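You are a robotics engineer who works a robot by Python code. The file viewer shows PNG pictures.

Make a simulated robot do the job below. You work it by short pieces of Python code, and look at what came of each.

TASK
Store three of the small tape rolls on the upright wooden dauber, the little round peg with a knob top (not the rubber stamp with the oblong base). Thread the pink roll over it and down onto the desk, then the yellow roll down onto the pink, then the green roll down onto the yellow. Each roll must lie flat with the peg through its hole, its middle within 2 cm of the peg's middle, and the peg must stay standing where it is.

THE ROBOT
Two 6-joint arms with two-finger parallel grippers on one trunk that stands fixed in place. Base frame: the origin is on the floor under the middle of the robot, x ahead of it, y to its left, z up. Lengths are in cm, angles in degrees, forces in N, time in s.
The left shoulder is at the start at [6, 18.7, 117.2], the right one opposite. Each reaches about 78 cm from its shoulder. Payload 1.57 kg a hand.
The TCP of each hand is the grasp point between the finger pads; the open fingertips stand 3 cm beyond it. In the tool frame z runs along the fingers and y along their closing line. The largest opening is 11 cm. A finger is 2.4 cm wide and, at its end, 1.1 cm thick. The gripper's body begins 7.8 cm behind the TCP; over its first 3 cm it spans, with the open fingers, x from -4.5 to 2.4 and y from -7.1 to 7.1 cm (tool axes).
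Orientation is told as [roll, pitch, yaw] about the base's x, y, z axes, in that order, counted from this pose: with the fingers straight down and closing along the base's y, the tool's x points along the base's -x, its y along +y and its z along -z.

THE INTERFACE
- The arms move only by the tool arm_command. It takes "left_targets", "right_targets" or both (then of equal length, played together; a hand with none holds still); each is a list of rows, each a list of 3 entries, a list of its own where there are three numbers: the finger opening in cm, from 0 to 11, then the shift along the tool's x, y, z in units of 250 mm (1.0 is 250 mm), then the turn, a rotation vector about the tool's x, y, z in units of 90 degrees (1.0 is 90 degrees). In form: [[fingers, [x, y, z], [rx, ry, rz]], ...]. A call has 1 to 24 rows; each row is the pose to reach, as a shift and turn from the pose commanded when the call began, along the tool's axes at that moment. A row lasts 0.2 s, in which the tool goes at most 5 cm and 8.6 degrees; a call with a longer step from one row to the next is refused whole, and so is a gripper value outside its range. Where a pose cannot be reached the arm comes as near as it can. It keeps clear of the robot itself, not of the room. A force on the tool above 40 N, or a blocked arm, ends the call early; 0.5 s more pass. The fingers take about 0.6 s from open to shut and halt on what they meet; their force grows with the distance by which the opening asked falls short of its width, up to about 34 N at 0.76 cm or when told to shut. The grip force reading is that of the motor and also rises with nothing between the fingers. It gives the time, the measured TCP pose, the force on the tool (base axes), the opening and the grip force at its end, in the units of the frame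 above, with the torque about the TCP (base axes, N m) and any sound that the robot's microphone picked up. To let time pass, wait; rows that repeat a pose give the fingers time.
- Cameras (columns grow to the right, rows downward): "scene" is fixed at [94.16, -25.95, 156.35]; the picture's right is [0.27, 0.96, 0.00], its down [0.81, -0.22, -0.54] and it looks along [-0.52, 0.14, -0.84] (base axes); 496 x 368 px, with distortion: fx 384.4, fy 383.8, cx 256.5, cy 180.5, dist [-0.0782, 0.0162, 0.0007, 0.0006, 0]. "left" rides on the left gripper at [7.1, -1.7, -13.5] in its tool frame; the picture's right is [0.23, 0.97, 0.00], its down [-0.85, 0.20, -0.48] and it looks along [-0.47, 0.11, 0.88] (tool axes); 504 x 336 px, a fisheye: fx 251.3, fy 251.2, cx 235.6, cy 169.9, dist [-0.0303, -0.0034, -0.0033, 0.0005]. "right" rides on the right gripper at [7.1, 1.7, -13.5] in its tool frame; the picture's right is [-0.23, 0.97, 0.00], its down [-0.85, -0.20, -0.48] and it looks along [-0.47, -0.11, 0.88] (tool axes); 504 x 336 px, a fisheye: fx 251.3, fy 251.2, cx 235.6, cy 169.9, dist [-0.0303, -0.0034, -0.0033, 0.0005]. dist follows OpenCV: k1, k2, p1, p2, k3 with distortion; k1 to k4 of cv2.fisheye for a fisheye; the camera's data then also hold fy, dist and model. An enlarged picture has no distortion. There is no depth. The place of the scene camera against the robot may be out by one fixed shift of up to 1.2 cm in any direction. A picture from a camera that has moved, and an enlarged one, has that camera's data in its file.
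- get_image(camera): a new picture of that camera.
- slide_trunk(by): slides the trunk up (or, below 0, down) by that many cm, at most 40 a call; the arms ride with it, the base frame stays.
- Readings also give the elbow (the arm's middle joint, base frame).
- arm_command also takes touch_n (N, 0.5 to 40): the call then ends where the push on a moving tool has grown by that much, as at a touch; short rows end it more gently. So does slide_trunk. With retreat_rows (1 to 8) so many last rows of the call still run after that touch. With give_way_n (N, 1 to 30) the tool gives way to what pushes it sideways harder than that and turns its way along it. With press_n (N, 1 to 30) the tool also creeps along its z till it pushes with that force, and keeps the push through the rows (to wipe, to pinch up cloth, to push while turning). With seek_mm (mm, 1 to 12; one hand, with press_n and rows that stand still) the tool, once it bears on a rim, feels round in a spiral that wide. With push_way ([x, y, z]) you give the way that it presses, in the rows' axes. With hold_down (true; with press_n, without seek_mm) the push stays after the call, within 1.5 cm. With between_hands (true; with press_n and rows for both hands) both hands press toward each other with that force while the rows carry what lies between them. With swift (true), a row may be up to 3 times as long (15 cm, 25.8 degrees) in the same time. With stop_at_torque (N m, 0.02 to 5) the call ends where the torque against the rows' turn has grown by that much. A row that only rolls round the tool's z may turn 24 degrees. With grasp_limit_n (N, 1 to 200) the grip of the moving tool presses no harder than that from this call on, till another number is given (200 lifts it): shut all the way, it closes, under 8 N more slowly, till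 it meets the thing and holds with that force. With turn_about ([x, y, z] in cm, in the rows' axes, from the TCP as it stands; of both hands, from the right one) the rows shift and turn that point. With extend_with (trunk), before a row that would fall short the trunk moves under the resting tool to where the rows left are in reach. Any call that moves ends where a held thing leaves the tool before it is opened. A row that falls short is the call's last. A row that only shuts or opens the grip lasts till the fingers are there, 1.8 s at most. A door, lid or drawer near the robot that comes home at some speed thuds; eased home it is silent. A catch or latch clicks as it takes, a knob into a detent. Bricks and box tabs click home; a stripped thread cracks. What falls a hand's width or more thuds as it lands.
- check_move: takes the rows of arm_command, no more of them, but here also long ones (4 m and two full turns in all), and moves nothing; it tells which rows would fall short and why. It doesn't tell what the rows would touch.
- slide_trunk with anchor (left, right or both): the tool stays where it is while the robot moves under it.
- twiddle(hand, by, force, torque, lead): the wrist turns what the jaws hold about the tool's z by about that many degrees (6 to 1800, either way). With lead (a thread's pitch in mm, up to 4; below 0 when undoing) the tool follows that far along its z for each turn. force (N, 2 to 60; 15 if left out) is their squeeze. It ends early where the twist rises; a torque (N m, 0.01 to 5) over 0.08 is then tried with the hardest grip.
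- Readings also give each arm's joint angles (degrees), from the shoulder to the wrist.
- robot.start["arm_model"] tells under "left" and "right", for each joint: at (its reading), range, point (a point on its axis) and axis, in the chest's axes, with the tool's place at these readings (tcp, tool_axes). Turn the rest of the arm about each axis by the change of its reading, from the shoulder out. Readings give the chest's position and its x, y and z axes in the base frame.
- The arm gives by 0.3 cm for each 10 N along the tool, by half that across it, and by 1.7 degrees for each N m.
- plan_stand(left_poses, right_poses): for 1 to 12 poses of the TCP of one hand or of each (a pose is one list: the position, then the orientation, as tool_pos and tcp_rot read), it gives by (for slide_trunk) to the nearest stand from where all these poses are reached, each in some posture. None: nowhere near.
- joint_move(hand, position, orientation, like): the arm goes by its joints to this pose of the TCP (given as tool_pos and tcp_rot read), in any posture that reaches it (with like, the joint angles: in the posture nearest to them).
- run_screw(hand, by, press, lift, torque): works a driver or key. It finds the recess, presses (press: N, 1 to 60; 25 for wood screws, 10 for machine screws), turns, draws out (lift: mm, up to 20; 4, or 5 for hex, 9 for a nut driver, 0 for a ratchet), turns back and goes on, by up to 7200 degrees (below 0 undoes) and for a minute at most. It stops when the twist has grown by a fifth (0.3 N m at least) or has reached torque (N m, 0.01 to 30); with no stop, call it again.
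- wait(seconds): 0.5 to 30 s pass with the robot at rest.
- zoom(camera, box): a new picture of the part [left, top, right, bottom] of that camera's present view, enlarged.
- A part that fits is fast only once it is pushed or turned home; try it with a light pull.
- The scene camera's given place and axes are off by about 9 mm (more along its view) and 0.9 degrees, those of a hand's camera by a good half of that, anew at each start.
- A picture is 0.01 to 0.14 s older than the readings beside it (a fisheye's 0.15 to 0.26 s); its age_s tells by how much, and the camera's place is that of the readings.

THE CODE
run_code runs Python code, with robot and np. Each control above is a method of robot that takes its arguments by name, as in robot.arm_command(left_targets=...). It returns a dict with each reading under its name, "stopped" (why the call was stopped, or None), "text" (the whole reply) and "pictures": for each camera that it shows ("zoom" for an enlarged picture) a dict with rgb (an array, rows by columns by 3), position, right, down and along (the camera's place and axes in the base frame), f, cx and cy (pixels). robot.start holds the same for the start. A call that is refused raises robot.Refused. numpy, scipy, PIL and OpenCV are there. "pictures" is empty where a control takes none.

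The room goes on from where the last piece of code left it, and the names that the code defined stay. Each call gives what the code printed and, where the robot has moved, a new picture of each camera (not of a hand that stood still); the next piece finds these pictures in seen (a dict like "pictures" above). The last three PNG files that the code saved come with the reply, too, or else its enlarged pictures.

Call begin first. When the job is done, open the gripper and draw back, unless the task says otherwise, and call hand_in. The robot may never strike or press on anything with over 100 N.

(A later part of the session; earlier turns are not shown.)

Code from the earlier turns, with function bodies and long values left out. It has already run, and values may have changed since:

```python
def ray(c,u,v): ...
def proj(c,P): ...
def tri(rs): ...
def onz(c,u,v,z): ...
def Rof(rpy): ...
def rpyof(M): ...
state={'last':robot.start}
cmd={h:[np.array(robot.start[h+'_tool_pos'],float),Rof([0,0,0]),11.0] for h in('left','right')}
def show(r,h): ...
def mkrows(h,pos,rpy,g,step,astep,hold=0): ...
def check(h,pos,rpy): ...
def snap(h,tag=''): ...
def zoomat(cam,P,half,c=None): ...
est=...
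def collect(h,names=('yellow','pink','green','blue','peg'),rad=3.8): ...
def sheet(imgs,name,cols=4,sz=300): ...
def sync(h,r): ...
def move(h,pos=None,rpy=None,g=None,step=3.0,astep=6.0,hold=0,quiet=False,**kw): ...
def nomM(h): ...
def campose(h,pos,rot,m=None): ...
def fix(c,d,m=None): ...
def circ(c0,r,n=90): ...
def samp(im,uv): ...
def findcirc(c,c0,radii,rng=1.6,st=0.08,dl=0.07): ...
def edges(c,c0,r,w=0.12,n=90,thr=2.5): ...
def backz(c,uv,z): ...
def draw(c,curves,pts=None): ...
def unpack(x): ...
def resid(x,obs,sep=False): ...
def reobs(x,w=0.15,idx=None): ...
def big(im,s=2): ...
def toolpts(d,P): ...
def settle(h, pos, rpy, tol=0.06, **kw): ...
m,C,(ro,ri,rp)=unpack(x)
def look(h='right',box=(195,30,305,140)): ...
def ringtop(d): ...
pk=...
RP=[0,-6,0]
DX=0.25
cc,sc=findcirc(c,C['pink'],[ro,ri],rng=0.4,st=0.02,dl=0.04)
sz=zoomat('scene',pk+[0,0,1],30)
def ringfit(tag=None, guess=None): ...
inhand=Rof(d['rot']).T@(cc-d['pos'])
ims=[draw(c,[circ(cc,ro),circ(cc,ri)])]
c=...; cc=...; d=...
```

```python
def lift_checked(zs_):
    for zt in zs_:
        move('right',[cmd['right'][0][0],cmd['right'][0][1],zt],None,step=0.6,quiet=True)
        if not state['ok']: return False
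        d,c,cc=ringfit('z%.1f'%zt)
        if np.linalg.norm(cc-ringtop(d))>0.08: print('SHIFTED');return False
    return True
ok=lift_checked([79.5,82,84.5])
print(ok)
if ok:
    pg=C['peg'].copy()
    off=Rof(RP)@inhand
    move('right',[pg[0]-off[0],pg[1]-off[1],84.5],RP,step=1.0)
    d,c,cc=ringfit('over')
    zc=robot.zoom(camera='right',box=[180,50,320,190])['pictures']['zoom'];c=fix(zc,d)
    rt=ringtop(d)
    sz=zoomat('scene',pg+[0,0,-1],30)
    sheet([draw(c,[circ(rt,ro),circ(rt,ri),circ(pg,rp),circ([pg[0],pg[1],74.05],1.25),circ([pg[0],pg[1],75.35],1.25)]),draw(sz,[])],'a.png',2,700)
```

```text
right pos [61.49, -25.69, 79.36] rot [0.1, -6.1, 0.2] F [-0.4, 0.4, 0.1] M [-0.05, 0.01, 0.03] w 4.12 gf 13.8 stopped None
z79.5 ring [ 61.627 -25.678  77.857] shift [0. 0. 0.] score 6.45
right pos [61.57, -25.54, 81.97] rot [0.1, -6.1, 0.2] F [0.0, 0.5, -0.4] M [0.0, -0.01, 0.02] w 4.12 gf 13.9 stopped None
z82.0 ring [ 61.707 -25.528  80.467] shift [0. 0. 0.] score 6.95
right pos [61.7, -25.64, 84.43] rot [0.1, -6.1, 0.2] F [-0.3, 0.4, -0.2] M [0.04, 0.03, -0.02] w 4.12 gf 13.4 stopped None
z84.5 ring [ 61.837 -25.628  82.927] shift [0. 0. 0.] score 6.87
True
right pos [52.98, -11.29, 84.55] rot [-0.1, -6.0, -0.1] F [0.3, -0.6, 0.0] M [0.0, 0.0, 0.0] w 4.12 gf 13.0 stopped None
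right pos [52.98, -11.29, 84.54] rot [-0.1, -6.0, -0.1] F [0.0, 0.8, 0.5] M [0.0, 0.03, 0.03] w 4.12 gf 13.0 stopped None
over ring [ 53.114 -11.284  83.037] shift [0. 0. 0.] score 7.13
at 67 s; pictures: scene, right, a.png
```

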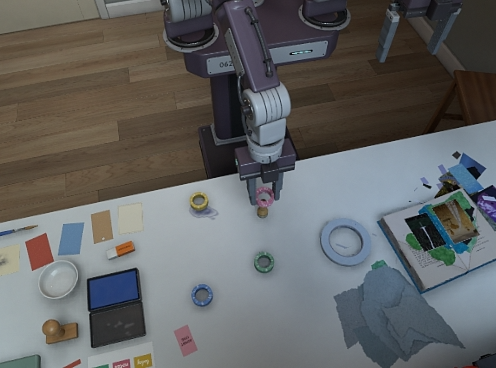

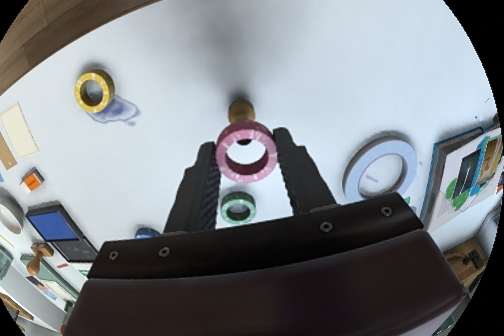

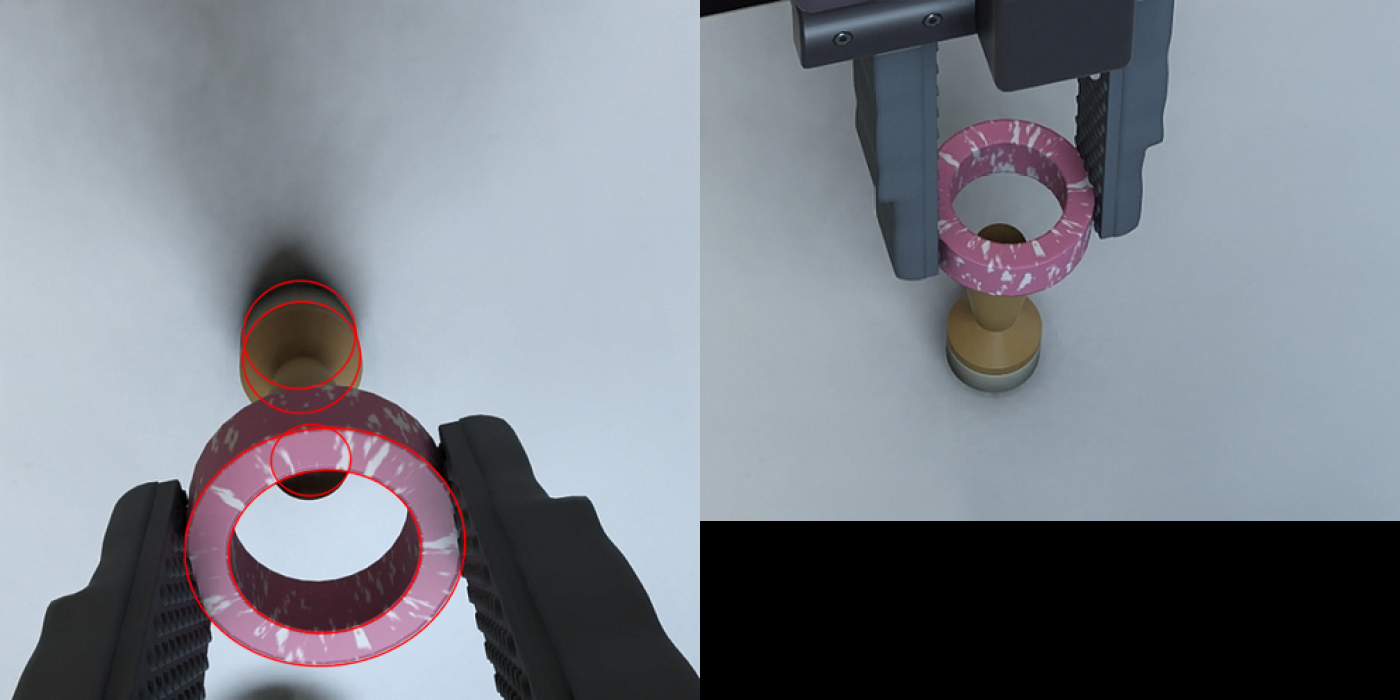

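```python
def fitcircle(c,c0,radii,w=0.1):
    cc,sc=findcirc(c,c0,radii,rng=0.4,st=0.02,dl=0.04);return cc,sc
sceneshift=np.zeros(3)
def scn(P,half=26):
    c=dict(zoomat('scene',np.array(P)-sceneshift*0,half));c['position']=c['position']+sceneshift;return c
move('right',[pg[0]-off[0],pg[1]-off[1],82.6],RP,step=0.4,touch_n=3)
move('right',[pg[0]-off[0],pg[1]-off[1],81.55],RP,step=0.25,touch_n=3)
d,c,cc=ringfit('level')
cp,sc=findcirc(c,pg,[rp],rng=0.5,st=0.02,dl=0.04);print('peg',cp,sc,'ring-peg',cc-cp)
sz=scn(pg+[0,0,-2])
a,s1=findcirc(sz,cc,[ro,ri],rng=3,st=0.1);a,s1=findcirc(sz,a,[ro,ri],rng=0.2,st=0.02,dl=0.04)
b,s2=findcirc(sz,[a[0],a[1],pg[2]],[rp],rng=0.4,st=0.02,dl=0.04)
print('scene ring',a,s1,'peg',b,s2,'ring-peg',a-b)
sheet([draw(c,[circ(cc,ro),circ(cc,ri),circ(cp,rp)]),draw(sz,[circ(a,ro),circ(a,ri),circ(b,rp)])],'a.png',2,700)
```

```text
right pos [53.0, -11.28, 82.61] rot [-0.1, -6.0, -0.1] F [0.6, 0.8, -1.0] M [0.02, 0.02, 0.01] w 4.12 gf 13.7 stopped None
right pos [52.86, -11.32, 81.43] rot [-0.1, -6.0, -0.1] F [-0.4, 0.2, -0.1] M [0.0, 0.0, 0.0] w 4.12 gf 13.3 stopped None
right pos [52.85, -11.32, 81.45] rot [-0.1, -6.0, -0.1] F [-0.9, 0.3, -0.6] M [0.02, 0.02, -0.02] w 4.12 gf 13.6 stopped None
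level ring [ 52.984 -11.314  79.947] shift [0. 0. 0.] score 7.12
peg [ 52.806 -11.43   80.013] 7.666349 ring-peg [ 0.178  0.117 -0.066]
scene ring [ 52.984 -12.814  79.947] 4.9578567 peg [ 52.724 -12.894  80.013] 4.917788 ring-peg [ 0.26   0.08  -0.066]
at 71 s; pictures: scene, right, a.png
```

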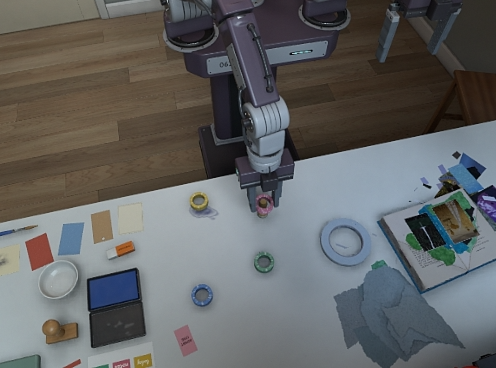

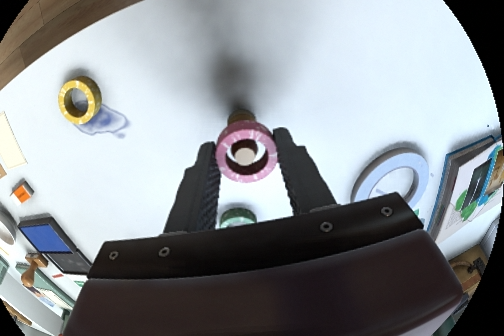

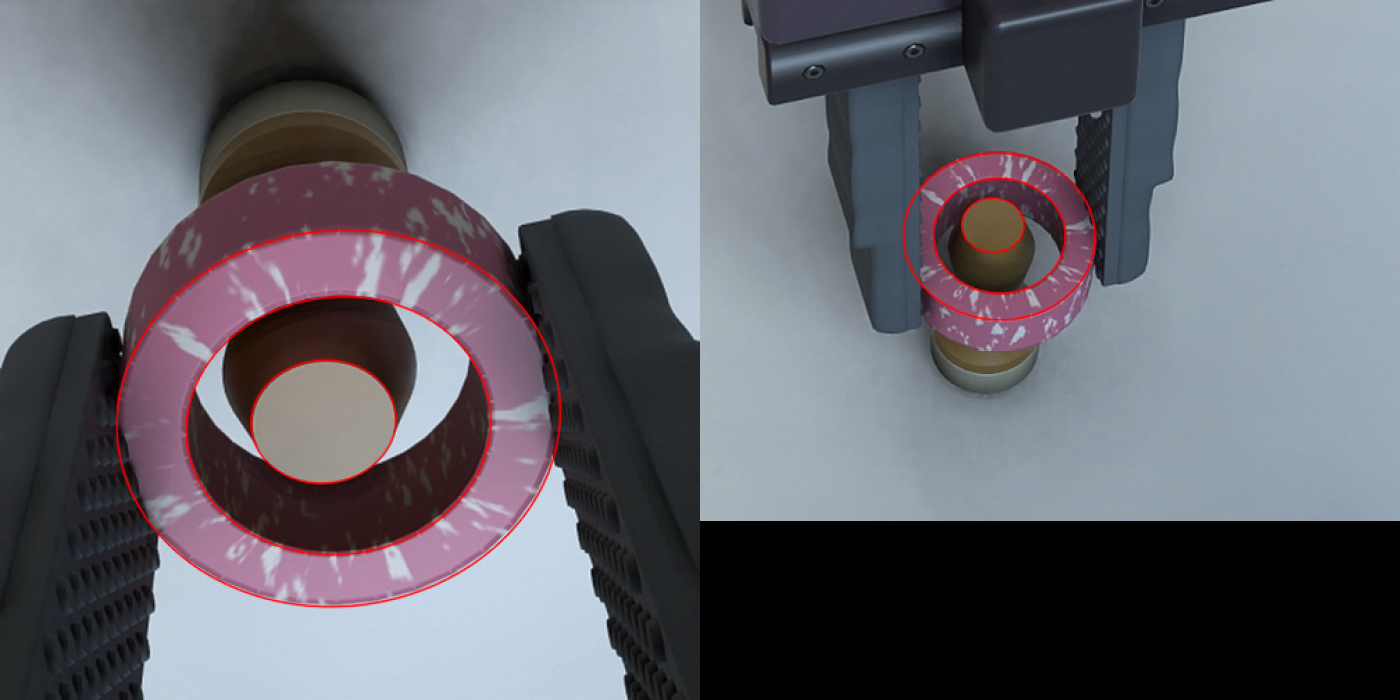

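```python
scene_peg=b.copy()
T=np.array([52.63,-11.42])
sync('right',robot.wait(seconds=0.5))
move('right',[*T,80.2],RP,step=0.25,touch_n=3)
def measure(tag=''):
    d,c,cc=ringfit(tag)
    cp,sc=findcirc(c,[pg[0]-0.15,pg[1]-0.07,pg[2]],[rp],rng=0.5,st=0.02,dl=0.04);print(' hand: peg',cp,round(sc,2),'ring-peg',cc-cp)
    sz=scn(pg+[0,0,-2])
    a,s1=findcirc(sz,[scene_peg[0],scene_peg[1],cc[2]],[ro,ri],rng=0.7,st=0.02,dl=0.04)
    b,s2=findcirc(sz,scene_peg,[rp],rng=0.4,st=0.02,dl=0.04)
    print(' scene: peg moved',b-scene_peg,round(s2,2),'ring-peg',a-b,round(s1,2))
    ims=[draw(c,[circ(cc,ro),circ(cc,ri),circ(cp,rp)]),draw(sz,[circ(a,ro),circ(a,ri),circ(b,rp)])]
    return d,(cc-cp)[:2],(a-b)[:2],ims
d,e1,e2,im1=measure()
move('right',[*T,79.0],RP,step=0.25,touch_n=3)
d,e1,e2,im2=measure()
sheet(im1+im2,'a.png',2,600)
```

```text
right pos [52.73, -11.47, 80.3] rot [-0.1, -6.0, -0.1] F [0.3, 0.1, -0.2] M [0.01, 0.0, 0.0] w 4.12 gf 13.9 stopped None
right pos [52.73, -11.42, 80.31] rot [-0.1, -6.0, -0.1] F [0.8, -0.7, 0.4] M [0.01, 0.02, 0.01] w 4.12 gf 13.3 stopped None
 ring [ 52.864 -11.414  78.807] shift [0. 0. 0.] score 6.52
 hand: peg [ 52.956 -11.44   80.013] 6.66 ring-peg [-0.092  0.027 -1.206]
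 scene: peg moved [0. 0. 0.] 4.4 ring-peg [ 0.06  -0.06  -1.206] 4.62
right pos [52.64, -11.35, 79.17] rot [-0.1, -6.0, -0.1] F [-0.5, -0.3, 0.8] M [0.01, -0.01, -0.01] w 4.12 gf 13.5 stopped None
right pos [52.63, -11.35, 79.16] rot [-0.1, -6.0, -0.1] F [-0.2, -0.4, -0.3] M [-0.01, 0.01, -0.02] w 4.12 gf 13.2 stopped None
 ring [ 52.789 -11.344  77.657] shift [0.025 0.    0.   ] score 5.44
 hand: peg [ 52.896 -11.44   80.013] 7.7 ring-peg [-0.107  0.097 -2.356]
 scene: peg moved [-0.02  0.    0.  ] 3.97 ring-peg [ 0.02  -0.02  -2.356] 3.97
at 75 s; pictures: scene, right, a.png
```

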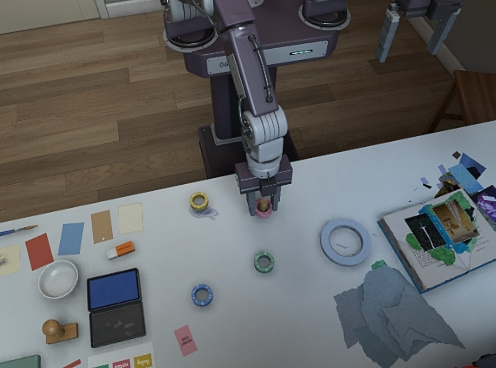

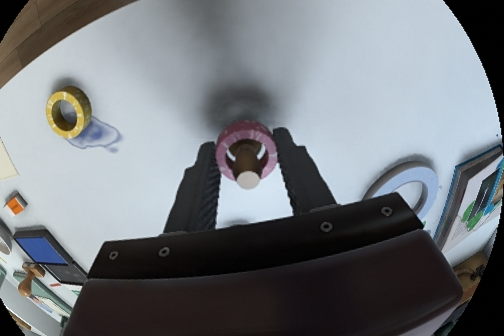

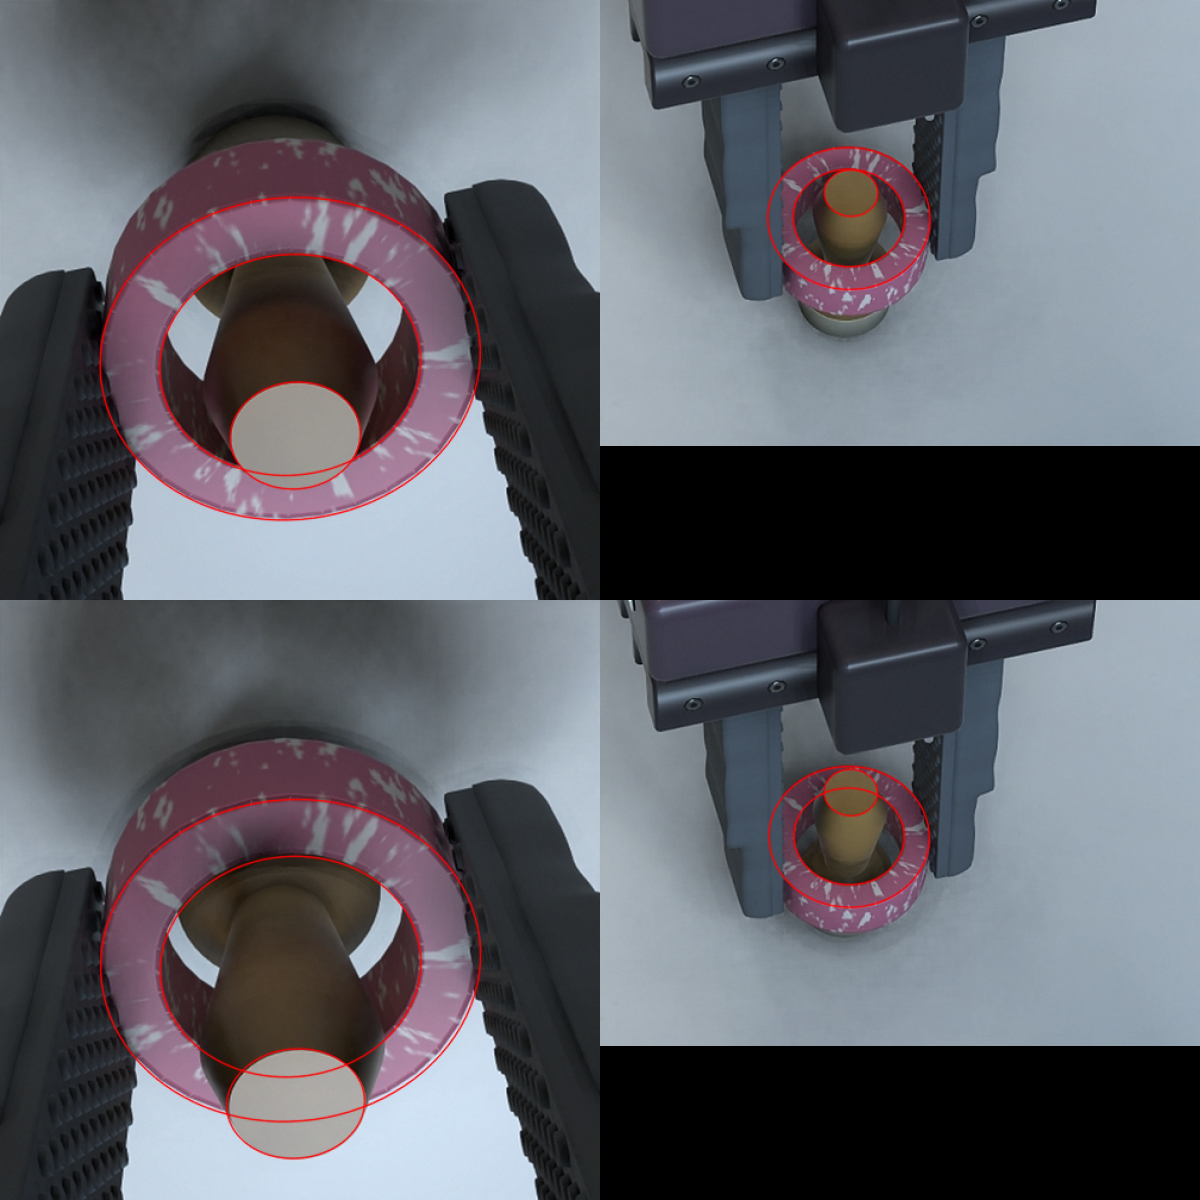

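```python
move('right',[T[0]+0.03,T[1],78.1],RP,step=0.12,touch_n=2.5)
d,e1,e2,im1=measure()
im2=[]
if state['ok']:
    move('right',[T[0]+0.03,T[1],77.0],RP,step=0.08,touch_n=2.5)
    d,e1,e2,im2=measure()
sheet(im1+im2,'a.png',2,600)
```

```text
right pos [52.79, -11.41, 78.29] rot [-0.1, -6.0, -0.1] F [0.3, 1.0, 0.4] M [0.02, 0.01, 0.01] w 4.12 gf 13.2 stopped None
right pos [52.8, -11.42, 78.29] rot [-0.1, -6.0, -0.1] F [-1.4, 0.2, -0.1] M [0.01, 0.01, -0.03] w 4.12 gf 13.1 stopped None
 ring [ 52.909 -11.439  76.787] shift [-0.025 -0.025  0.   ] score 5.33
 hand: peg [ 52.976 -11.4    80.013] 6.56 ring-peg [-0.067 -0.038 -3.226]
 scene: peg moved [-0.02  0.    0.  ] 3.73 ring-peg [ 0.06  -0.12  -3.226] 3.89
right pos [52.76, -11.32, 77.05] rot [0.0, -6.1, -0.1] F [-0.5, 0.9, 2.1] M [0.03, -0.08, 0.02] w 4.12 gf 13.5 stopped None
right pos [52.74, -11.34, 77.05] rot [0.0, -6.1, -0.1] F [0.1, 0.8, 2.0] M [0.03, -0.07, 0.03] w 4.12 gf 13.4 stopped None
 ring [ 52.902 -11.331  75.547] shift [0.025 0.    0.   ] score 5.68
 hand: peg [ 52.876 -11.28   80.013] 5.26 ring-peg [ 0.026 -0.051 -4.465]
 scene: peg moved [-0.04  0.    0.  ] 2.65 ring-peg [ 0.02  -0.08  -4.465] 3.85
at 81 s; pictures: scene, right, a.png
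```

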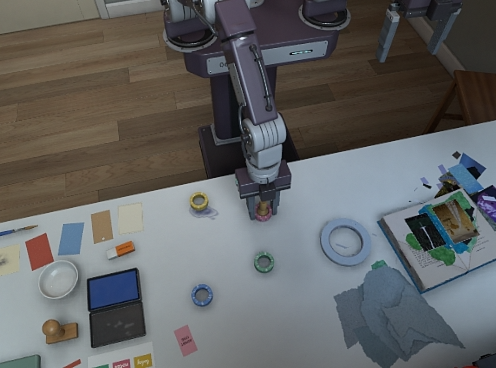

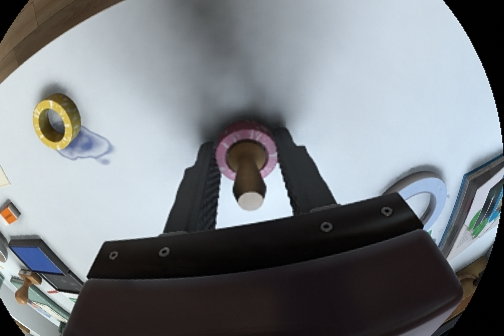

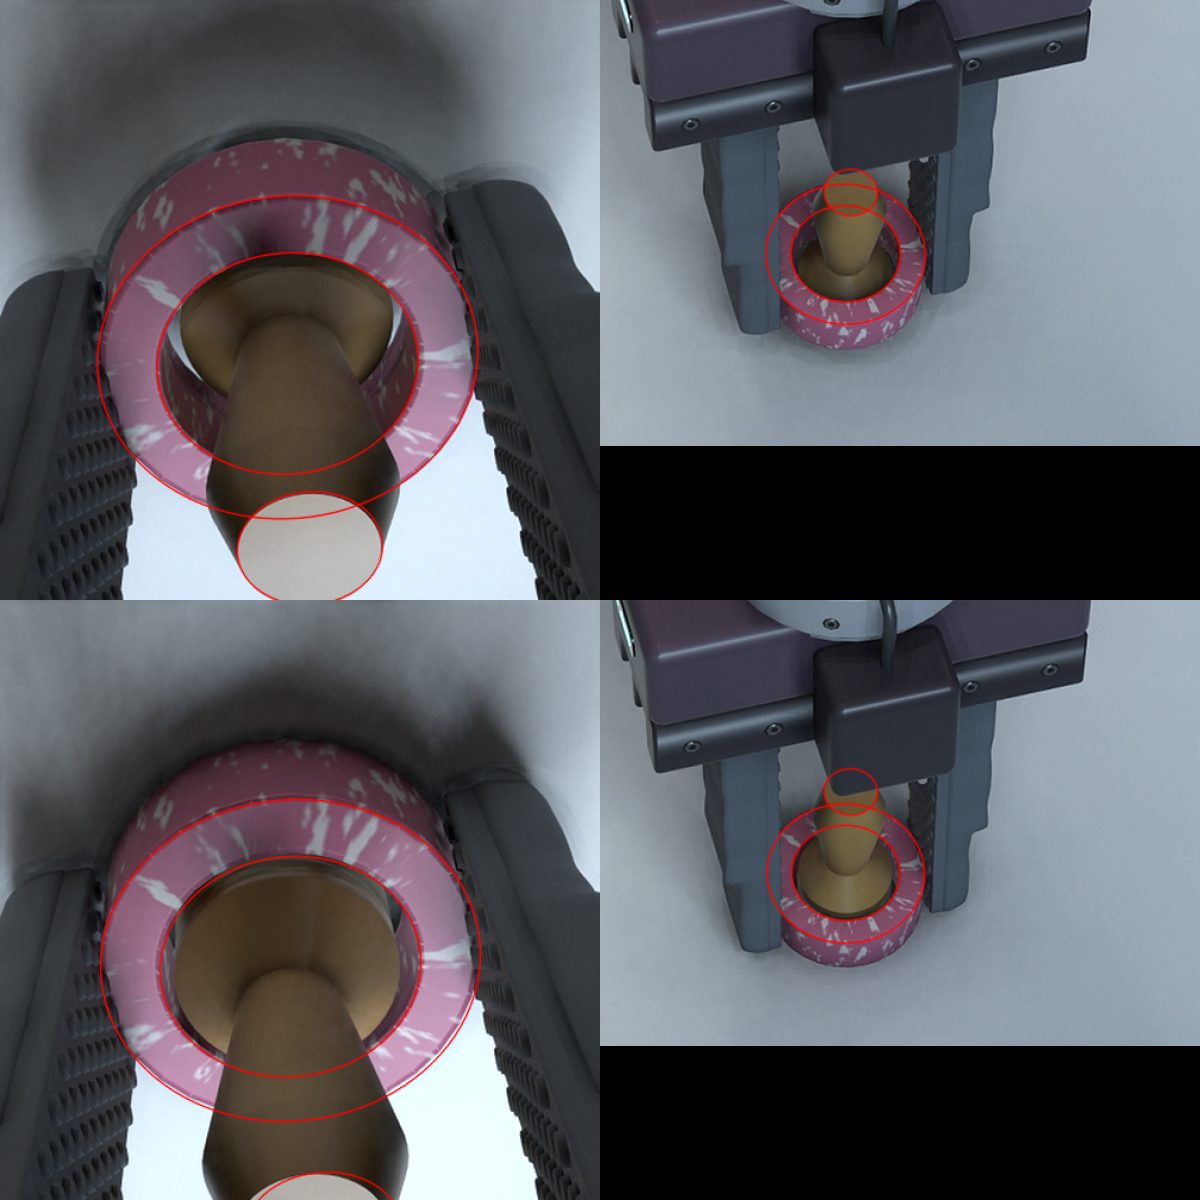

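```python
move('right',cmd['right'][0]+[0,0,0.08],None,quiet=True)
move('right',g=5.0,hold=1,quiet=True)
move('right',g=6.5,hold=1)
move('right',[cmd['right'][0][0],cmd['right'][0][1],85.5],None,step=1.2)
d=look();zc=robot.zoom(camera='right',box=[190,60,300,170])['pictures']['zoom'];c=fix(zc,d)
cp,sc=findcirc(c,pg,[rp],rng=0.5,st=0.02,dl=0.04);print('peg',cp,sc)
cr,sc=findcirc(c,[pg[0],pg[1],75.55],[ro,ri],rng=0.5,st=0.02,dl=0.04);print('pink',cr,sc)
ims=[draw(c,[circ(cp,rp),circ(cr,ro)]),draw(scn(pg+[0,0,-2]),[])]
y=C['yellow']
move('right',[y[0]-DX,y[1],85.5],RP,g=7.0,step=2.5)
move('right',[y[0]-DX,y[1],80],RP,step=1.5)
d=collect('right',('yellow',))
c=fix(d['z']['yellow'],d);cc,sc=findcirc(c,y,[ro,ri],rng=0.5,st=0.02,dl=0.04);print(cc,cc-y,sc)
ims.append(draw(c,[circ(cc,ro),circ(cc,ri)]))
sheet(ims,'a.png',3,504)
```

```text
right pos [52.78, -11.34, 77.1] rot [-0.1, -5.7, -0.1] F [0.0, 0.2, 0.8] M [0.02, 0.0, 0.01] w 6.53 gf 0.1 stopped None
right pos [52.67, -11.26, 85.63] rot [-0.1, -5.8, -0.1] F [-0.4, -0.7, -0.8] M [0.02, 0.0, -0.02] w 6.53 gf 0.0 stopped None
right pos [52.68, -11.27, 85.59] rot [-0.1, -5.8, -0.1] F [0.1, -0.4, -0.7] M [-0.03, -0.02, 0.02] w 6.53 gf 0.1 stopped None
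peg [ 52.846 -11.35   80.013] 7.3564086
pink [ 52.806 -11.29   75.55 ] 5.7907405
right pos [45.98, -25.38, 85.75] rot [0.0, -5.8, 0.0] F [1.1, -1.1, -0.2] M [-0.03, 0.02, 0.0] w 7.05 gf 0.1 stopped None
right pos [46.07, -25.28, 79.92] rot [0.0, -5.6, -0.1] F [-0.1, -0.4, -1.0] M [-0.01, 0.03, 0.01] w 7.05 gf 0.0 stopped None
11 [ 46.17 -25.24  80.15] [-0.1 -5.6 -0.1] ['yellow']
[ 46.404 -25.459  75.637] [ 0.18 -0.06  0.  ] 7.653822
at 90 s; pictures: scene, right, a.png
```

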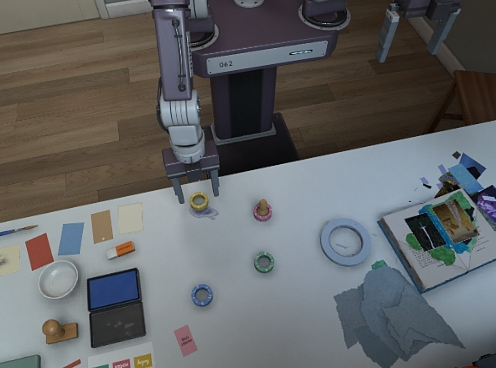

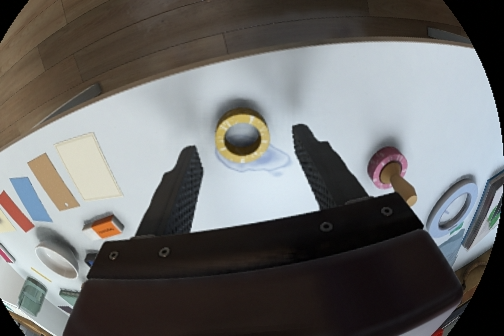

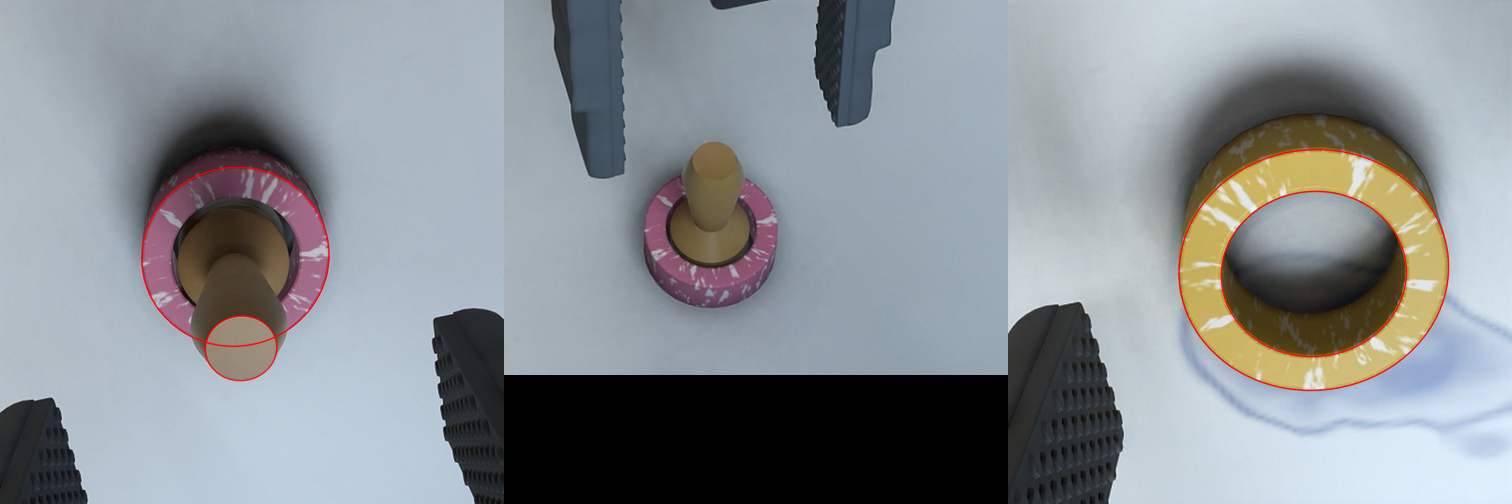

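```python
def pick(k,y,RP,DX,ZG,lim=15):
    global inhand
    sync('right',robot.wait(seconds=0.5))
    move('right',[y[0]-DX,y[1],ZG+0.8],RP,step=0.8,quiet=True)
    move('right',[y[0]-DX,y[1],ZG],RP,step=0.12,touch_n=2.5)
    d,c,cc=ringfit('open',y)
    sync('right',robot.wait(seconds=0.5))
    e=np.array([cc[0]-DX,cc[1],ZG])-cmd['right'][0];print('err',e)
    if np.abs(e).max()>0.1:
        move('right',cmd['right'][0]+e,None,step=0.1,touch_n=2.5)
    move('right',g=5.0,hold=1,quiet=True)
    move('right',g=0.0,hold=3,grasp_limit_n=lim)
    d,c,cc=ringfit('closed',y)
    inhand=Rof(d['rot']).T@(cc-d['pos']);print('in tool',inhand)
    ims=[draw(c,[circ(cc,ro),circ(cc,ri)])]
    move('right',cmd['right'][0]+[0,0,0.6],None,step=0.2,quiet=True)
    for i in range(2):
        d,c,cc=ringfit('lifted');rt=ringtop(d)
        ims.append(draw(c,[circ(rt,ro),circ(rt,ri)]))
        if i==0: robot.wait(seconds=3)
    sheet(ims,'a.png',3,504)
pick('yellow',np.array([46.33,-25.45,75.637]),RP,DX,77.2)
```

```text
right pos [45.97, -25.56, 77.24] rot [-0.2, -6.1, -0.2] F [-0.3, -0.5, 0.5] M [0.0, 0.0, 0.02] w 7.05 gf 0.1 stopped None
right pos [45.96, -25.55, 77.27] rot [-0.1, -6.1, -0.3] F [0.6, 0.2, -0.2] M [-0.01, 0.02, 0.01] w 7.05 gf 0.1 stopped None
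open ring [ 46.205 -25.5    75.637] shift [-0.125 -0.05   0.   ] score 7.65
err [-0.005  0.05  -0.06 ]
right pos [45.99, -25.56, 77.29] rot [0.1, -6.3, 0.2] F [-0.1, -0.2, 0.7] M [-0.01, 0.03, 0.0] w 4.28 gf 12.3 stopped None
right pos [45.99, -25.56, 77.29] rot [0.1, -6.3, 0.2] F [-0.6, 0.6, -0.5] M [-0.02, 0.02, 0.03] w 4.28 gf 12.6 stopped None
closed ring [ 46.28  -25.55   75.637] shift [-0.05 -0.1   0.  ] score 7.5
in tool [-0.107  0.006  1.675]
right pos [46.07, -25.62, 77.8] rot [0.1, -6.3, 0.2] F [-0.3, -0.1, -0.3] M [0.01, 0.01, -0.01] w 4.28 gf 12.8 stopped None
lifted ring [ 46.36  -25.61   76.147] shift [0. 0. 0.] score 7.55
right pos [46.07, -25.62, 77.8] rot [0.1, -6.3, 0.2] F [-0.1, 0.1, 0.0] M [0.04, 0.05, 0.01] w 4.28 gf 12.6 stopped None
lifted ring [ 46.36  -25.61   76.147] shift [0. 0. 0.] score 7.61
at 102 s; pictures: scene, right, a.png
```

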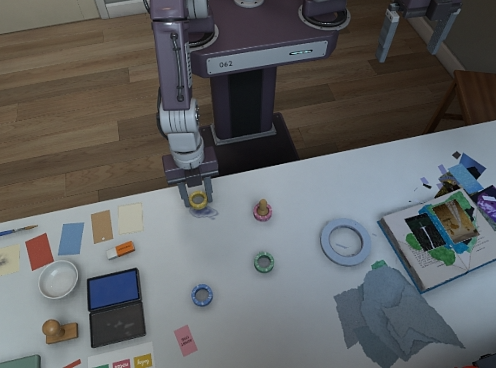

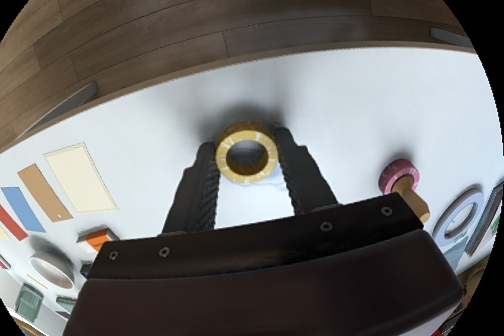

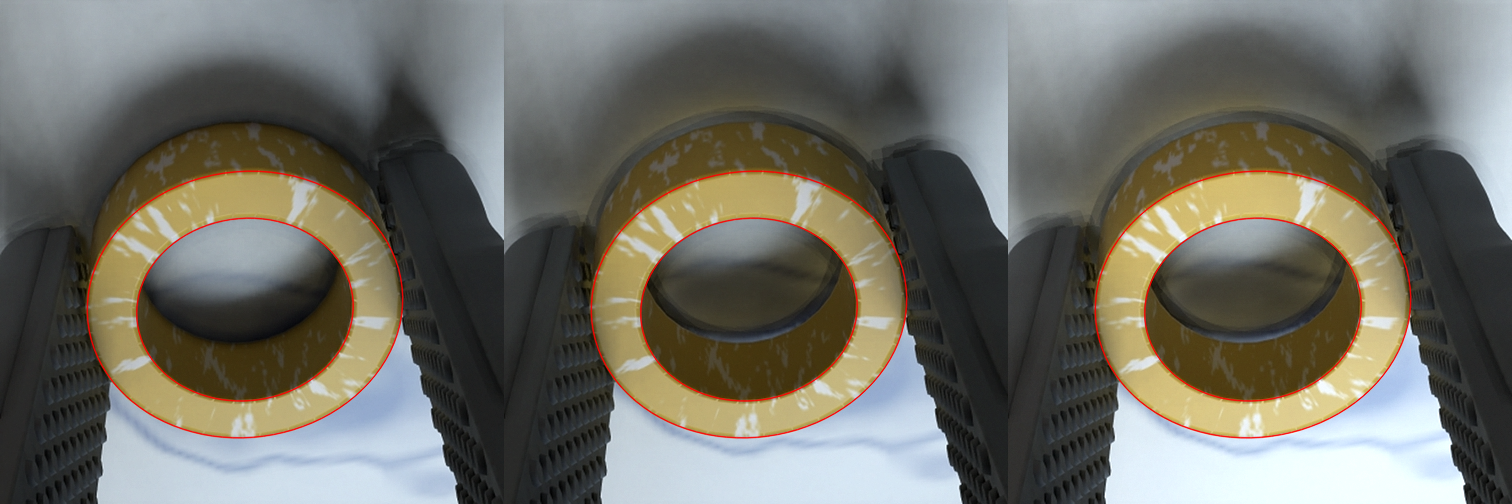

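```python
PEG=np.array([52.87,-11.38])
ok=lift_checked([79.5,82,84.6])
print(ok)
if ok:
    off=Rof(RP)@inhand;T=PEG-off[:2];print(T)
    move('right',[*T,84.6],RP,step=1.0)
    d,c,cc=ringfit('over')
    zc=robot.zoom(camera='right',box=[180,50,320,190])['pictures']['zoom'];c=fix(zc,d)
    rt=ringtop(d)
    sz=zoomat('scene',pg+[0,0,-1],30)
    sheet([draw(c,[circ(rt,ro),circ(rt,ri),circ([*PEG,80.01],rp),circ([*PEG,75.55],ro)]),draw(sz,[])],'a.png',2,700)
```

```text
right pos [45.93, -25.58, 79.32] rot [0.1, -6.3, 0.2] F [0.1, -0.2, -0.4] M [0.02, -0.02, 0.0] w 4.28 gf 11.8 stopped None
z79.5 ring [ 46.22  -25.57   77.667] shift [0. 0. 0.] score 7.58
right pos [45.79, -25.67, 82.01] rot [0.1, -6.3, 0.2] F [-0.8, -0.7, -0.4] M [0.01, 0.0, 0.0] w 4.28 gf 12.4 stopped None
z82.0 ring [ 46.08  -25.66   80.357] shift [0. 0. 0.] score 7.61
right pos [45.78, -25.57, 84.43] rot [0.1, -6.3, 0.2] F [-0.2, -1.2, -1.0] M [0.02, 0.01, -0.03] w 4.28 gf 12.4 stopped None
z84.6 ring [ 46.07  -25.56   82.777] shift [0. 0. 0.] score 7.56
True
[ 52.589 -11.386]
right pos [52.48, -11.35, 84.47] rot [0.0, -6.3, 0.3] F [0.2, -0.1, 0.0] M [-0.04, 0.01, -0.02] w 4.28 gf 12.6 stopped None
right pos [52.41, -11.37, 84.59] rot [0.1, -6.4, 0.1] F [0.2, -0.2, 0.9] M [0.04, -0.02, 0.02] w 4.28 gf 12.6 stopped None
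over ring [ 52.728 -11.361  82.938] shift [0.025 0.    0.   ] score 7.58
at 111 s; pictures: scene, right, a.png
```

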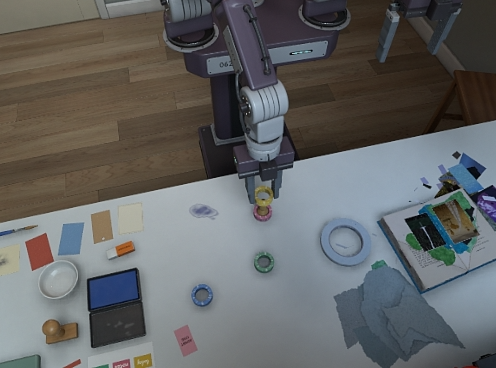

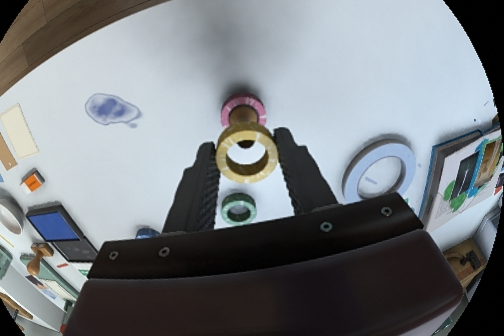

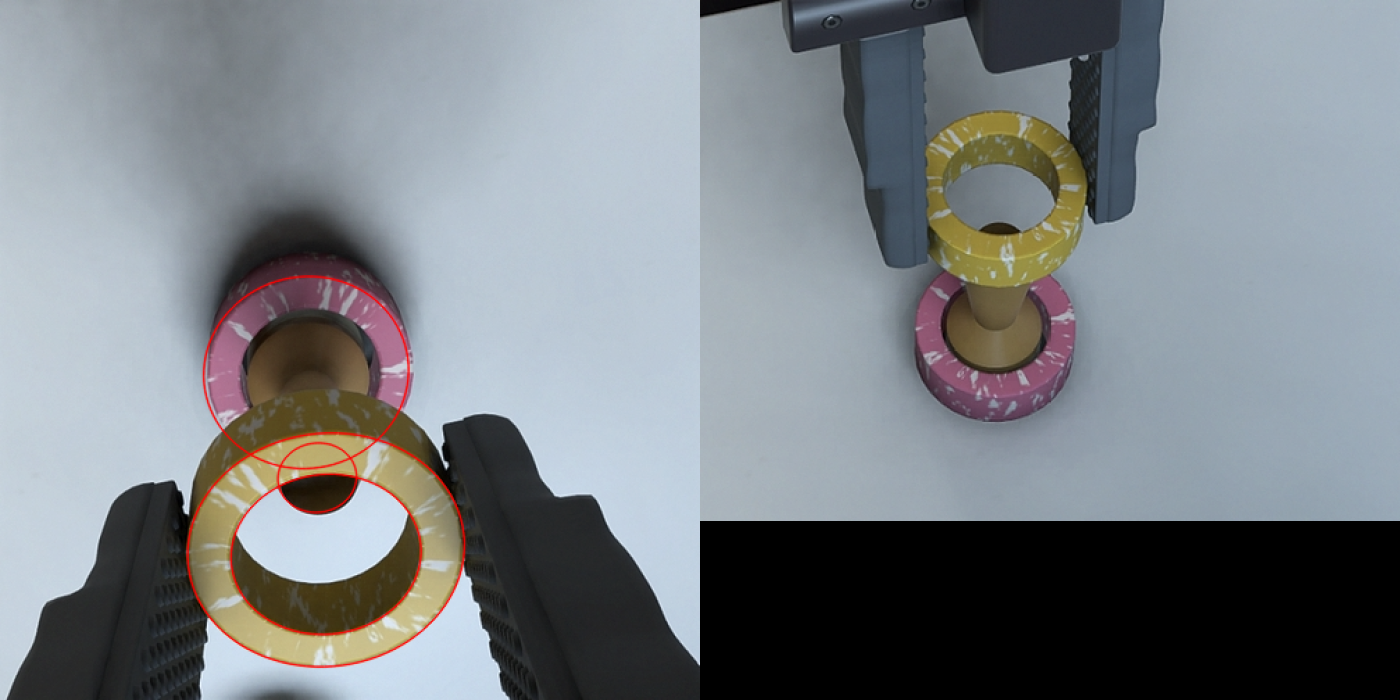

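```python
sync('right',robot.wait(seconds=0.5))
move('right',[*T,83.3],RP,step=0.3,touch_n=2.5)
move('right',[*T,81.65],RP,step=0.25,touch_n=2.5)
d,e1,e2,im1=measure()
sheet(im1,'a.png',2,600)
```

```text
right pos [52.57, -11.47, 83.28] rot [0.2, -5.8, 0.2] F [0.7, 0.2, -0.7] M [0.0, 0.01, -0.01] w 4.28 gf 12.4 stopped None
right pos [52.7, -11.36, 81.83] rot [0.2, -5.8, 0.2] F [-0.6, -0.3, -0.5] M [0.02, -0.02, -0.01] w 4.28 gf 12.3 stopped None
right pos [52.69, -11.36, 81.85] rot [0.2, -5.8, 0.2] F [0.2, 0.6, 0.1] M [0.01, 0.0, 0.01] w 4.28 gf 12.6 stopped None
 ring [ 52.991 -11.347  80.195] shift [0.025 0.    0.   ] score 7.53
 hand: peg [ 53.116 -11.44   80.013] 7.69 ring-peg [-0.126  0.093  0.182]
 scene: peg moved [-0.04  0.    0.  ] 4.59 ring-peg [0.08  0.04  0.182] 5.4
at 116 s; pictures: scene, right, a.png
```

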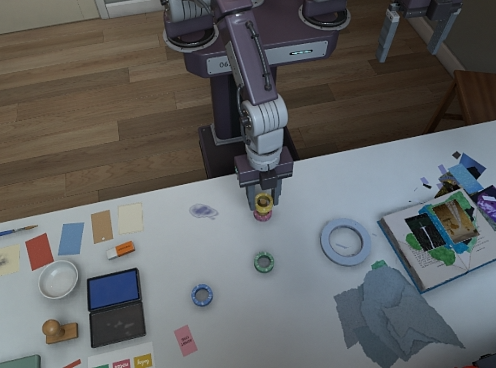

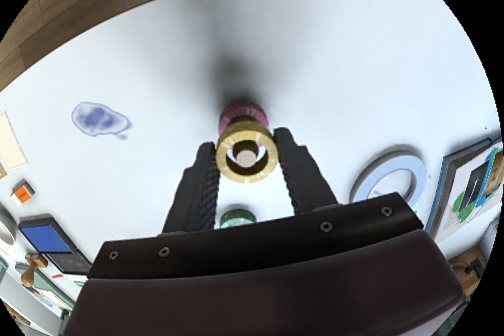

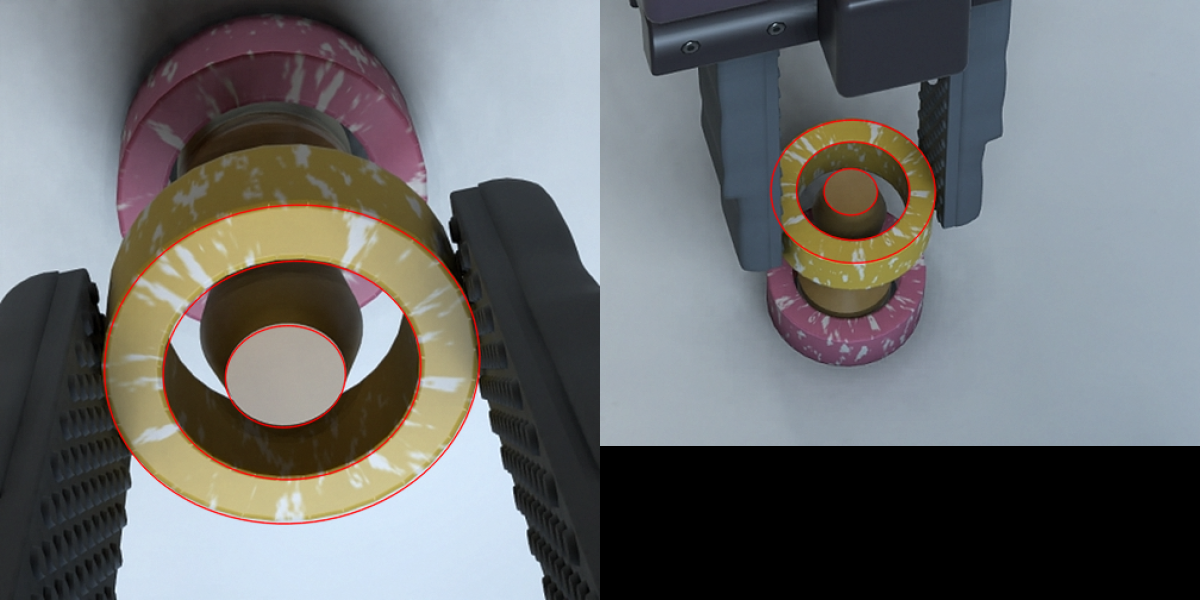

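```python
move('right',[*T,79.4],RP,step=0.2,touch_n=2.5)
d,e1,e2,im1=measure();im2=[]
if state['ok']:
    move('right',[*T,78.45],RP,step=0.07,touch_n=2.0)
    d,e1,e2,im2=measure()
sheet(im1+im2,'a.png',2,600)
```

```text
right pos [52.52, -11.33, 79.51] rot [0.2, -5.7, 0.2] F [-0.7, 0.5, 0.3] M [-0.04, -0.01, 0.02] w 4.28 gf 12.4 stopped None
right pos [52.53, -11.33, 79.52] rot [0.2, -5.8, 0.2] F [0.2, -0.5, 0.4] M [-0.01, 0.0, 0.0] w 4.28 gf 12.0 stopped None
 ring [ 52.831 -11.317  77.865] shift [0.025 0.    0.   ] score 6.15
 hand: peg [ 52.996 -11.38   80.013] 7.66 ring-peg [-0.166  0.063 -2.148]
 scene: peg moved [-0.04  0.    0.  ] 3.71 ring-peg [ 0.02  -0.02  -2.148] 4.43
STOPPED stopped in row 14 (right hand): the force on the tool changed by as much as was asked; the commanded pose now lies on the row's line, as far along as the tool got
right pos [52.64, -11.43, 78.74] rot [0.2, -5.8, 0.2] F [0.3, -0.8, 0.0] M [0.01, 0.02, 0.01] w 4.28 gf 12.7 stopped stopped in row 14 (right hand): the force on the tool changed by as much as was asked; the commanded pose now lies on the row's line, as far along as the tool got
right pos [52.65, -11.43, 78.74] rot [0.2, -5.8, 0.2] F [-0.5, 0.2, -0.8] M [-0.02, -0.01, 0.01] w 4.28 gf 12.8 stopped None
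 ring [ 52.901 -11.442  77.085] shift [-0.025 -0.025  0.   ] score 6.03
 hand: peg [ 52.956 -11.5    80.013] 7.7 ring-peg [-0.056  0.058 -2.928]
 scene: peg moved [-0.04  0.    0.  ] 3.81 ring-peg [ 0.04  -0.02  -2.928] 4.25
at 123 s; pictures: scene, right, a.png
```

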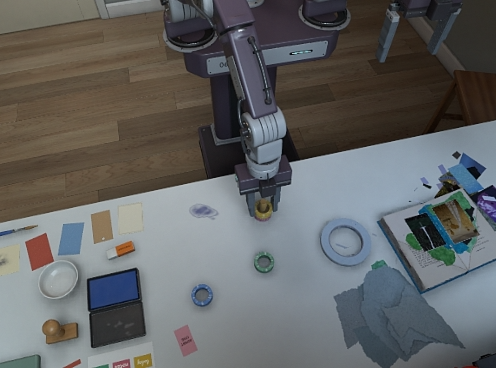

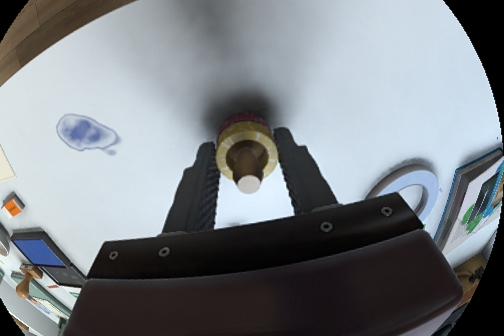

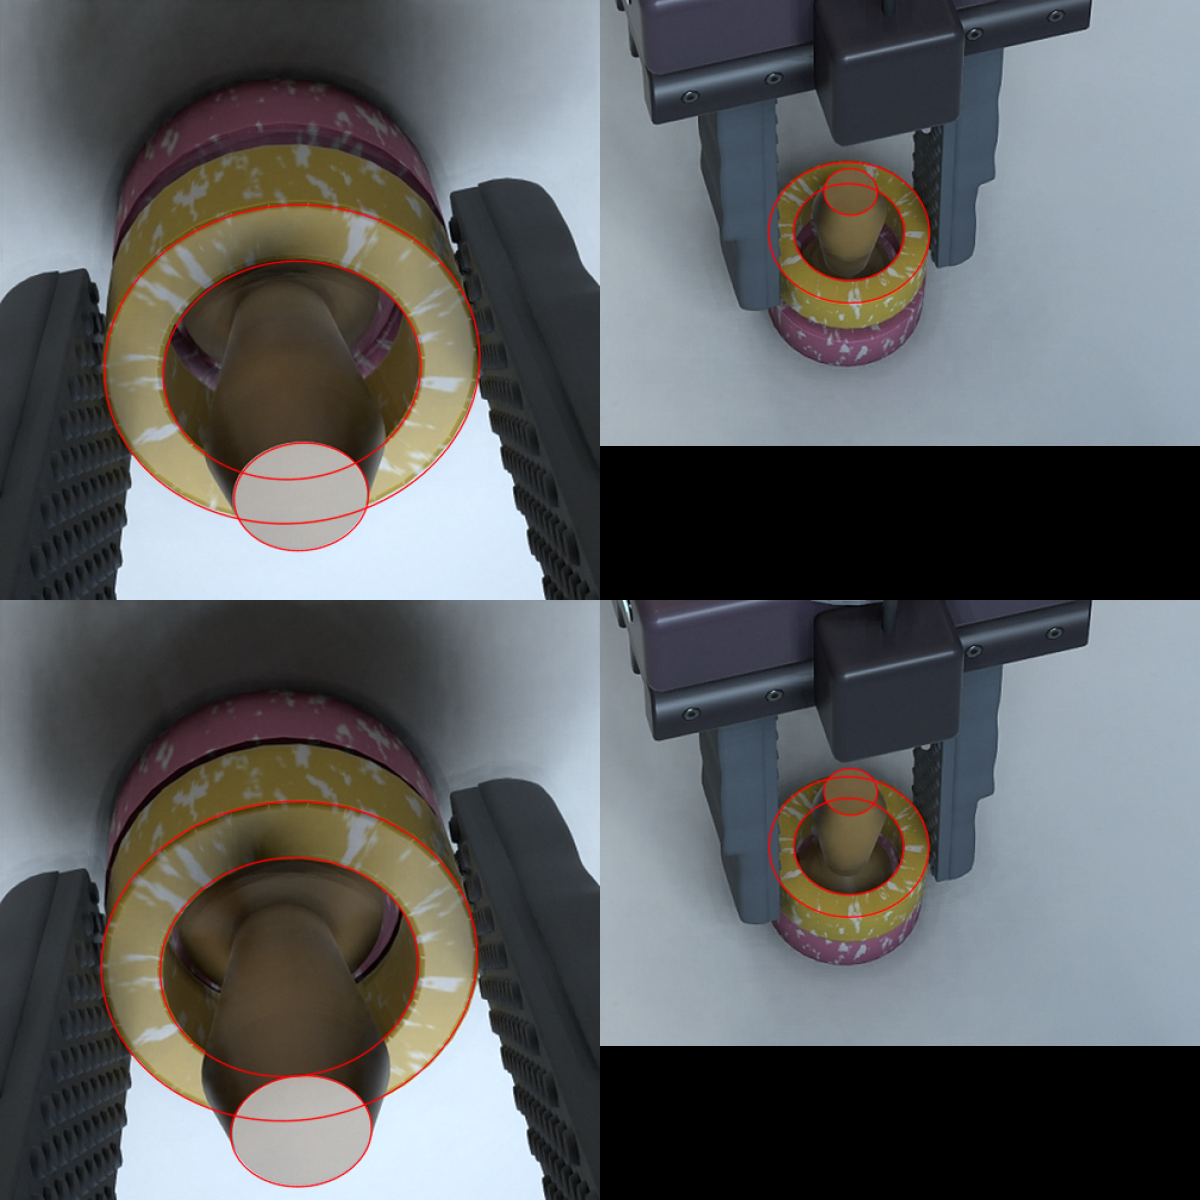

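```python
move('right',g=5.0,hold=1,quiet=True)
move('right',g=6.5,hold=1)
move('right',[cmd['right'][0][0],cmd['right'][0][1],85.5],None,step=1.2)
d=look();zc=robot.zoom(camera='right',box=[190,60,300,170])['pictures']['zoom'];c=fix(zc,d)
cp,sc=findcirc(c,pg,[rp],rng=0.5,st=0.02,dl=0.04);print('peg',cp,sc)
cr,sc=findcirc(c,[pg[0],pg[1],77.05],[ro,ri],rng=0.5,st=0.02,dl=0.04);print('yellow',cr,sc)
sheet([draw(c,[circ(cp,rp),circ(cr,ro)]),draw(scn(pg+[0,0,-2]),[])],'a.png',2,600)
gq=C['green']
for pt in (-10,-11,-12,-13,-14,-15):
    for zz in (77.2,85):
        print(pt,zz,end=' ');check('right',[gq[0]-0.25,gq[1],zz],[0,pt,0])
```

```text
right pos [52.69, -11.43, 78.7] rot [0.2, -5.5, 0.2] F [-0.3, -0.3, -0.9] M [-0.01, -0.03, 0.01] w 6.48 gf 0.1 stopped None
right pos [52.58, -11.35, 85.3] rot [0.1, -5.7, 0.2] F [-0.1, -0.3, -0.7] M [0.03, 0.02, -0.01] w 6.48 gf 0.1 stopped None
right pos [52.56, -11.27, 85.35] rot [0.1, -5.7, 0.2] F [-0.2, 0.1, 0.6] M [0.0, 0.01, 0.01] w 6.48 gf 0.1 stopped None
peg [ 52.886 -11.35   80.013] 6.8991866
yellow [ 52.886 -11.35   77.05 ] 6.2906604
-10 77.2 right hand would fall short: row 1 (row 1: the arm is stretched; short by 0.9 cm and 0.0 degrees; no clear posture reaches the last pose from here; it does with the tool turned by [0.0, -15.0, 0.0] degrees about the base axes; with extend_with the robot looks for a place from which the rows are in reach)
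-10 85 right hand would fall short: row 1 (row 1: the arm is stretched; short by 1.2 cm and 0.0 degrees; no clear posture reaches the last pose from here; it does with the tool turned by [0.0, -15.0, 0.0] degrees about the base axes; with extend_with the robot looks for a place from which the rows are in reach)
-11 77.2 right hand would fall short: row 1 (row 1: the arm is stretched; short by 0.3 cm and 0.0 degrees; no clear posture reaches the last pose from here; it does with the tool turned by [10.0, -11.0, 2.0] degrees about the base axes; with extend_with the robot looks for a place from which the rows are in reach)
-11 85 right hand would fall short: row 1 (row 1: the arm is stretched; short by 0.7 cm and 0.0 degrees; no clear posture reaches the last pose from here; it does with the tool turned by [10.0, -11.0, 2.0] degrees about the base axes; with extend_with the robot looks for a place from which the rows are in reach)
-12 77.2 every row is in reach
-12 85 every row is in reach
-13 77.2 every row is in reach
-13 85 every row is in reach
-14 77.2 every row is in reach
-14 85 every row is in reach
-15 77.2 every row is in reach
-15 85 every row is in reach
at 127 s; pictures: scene, right, a.png
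```

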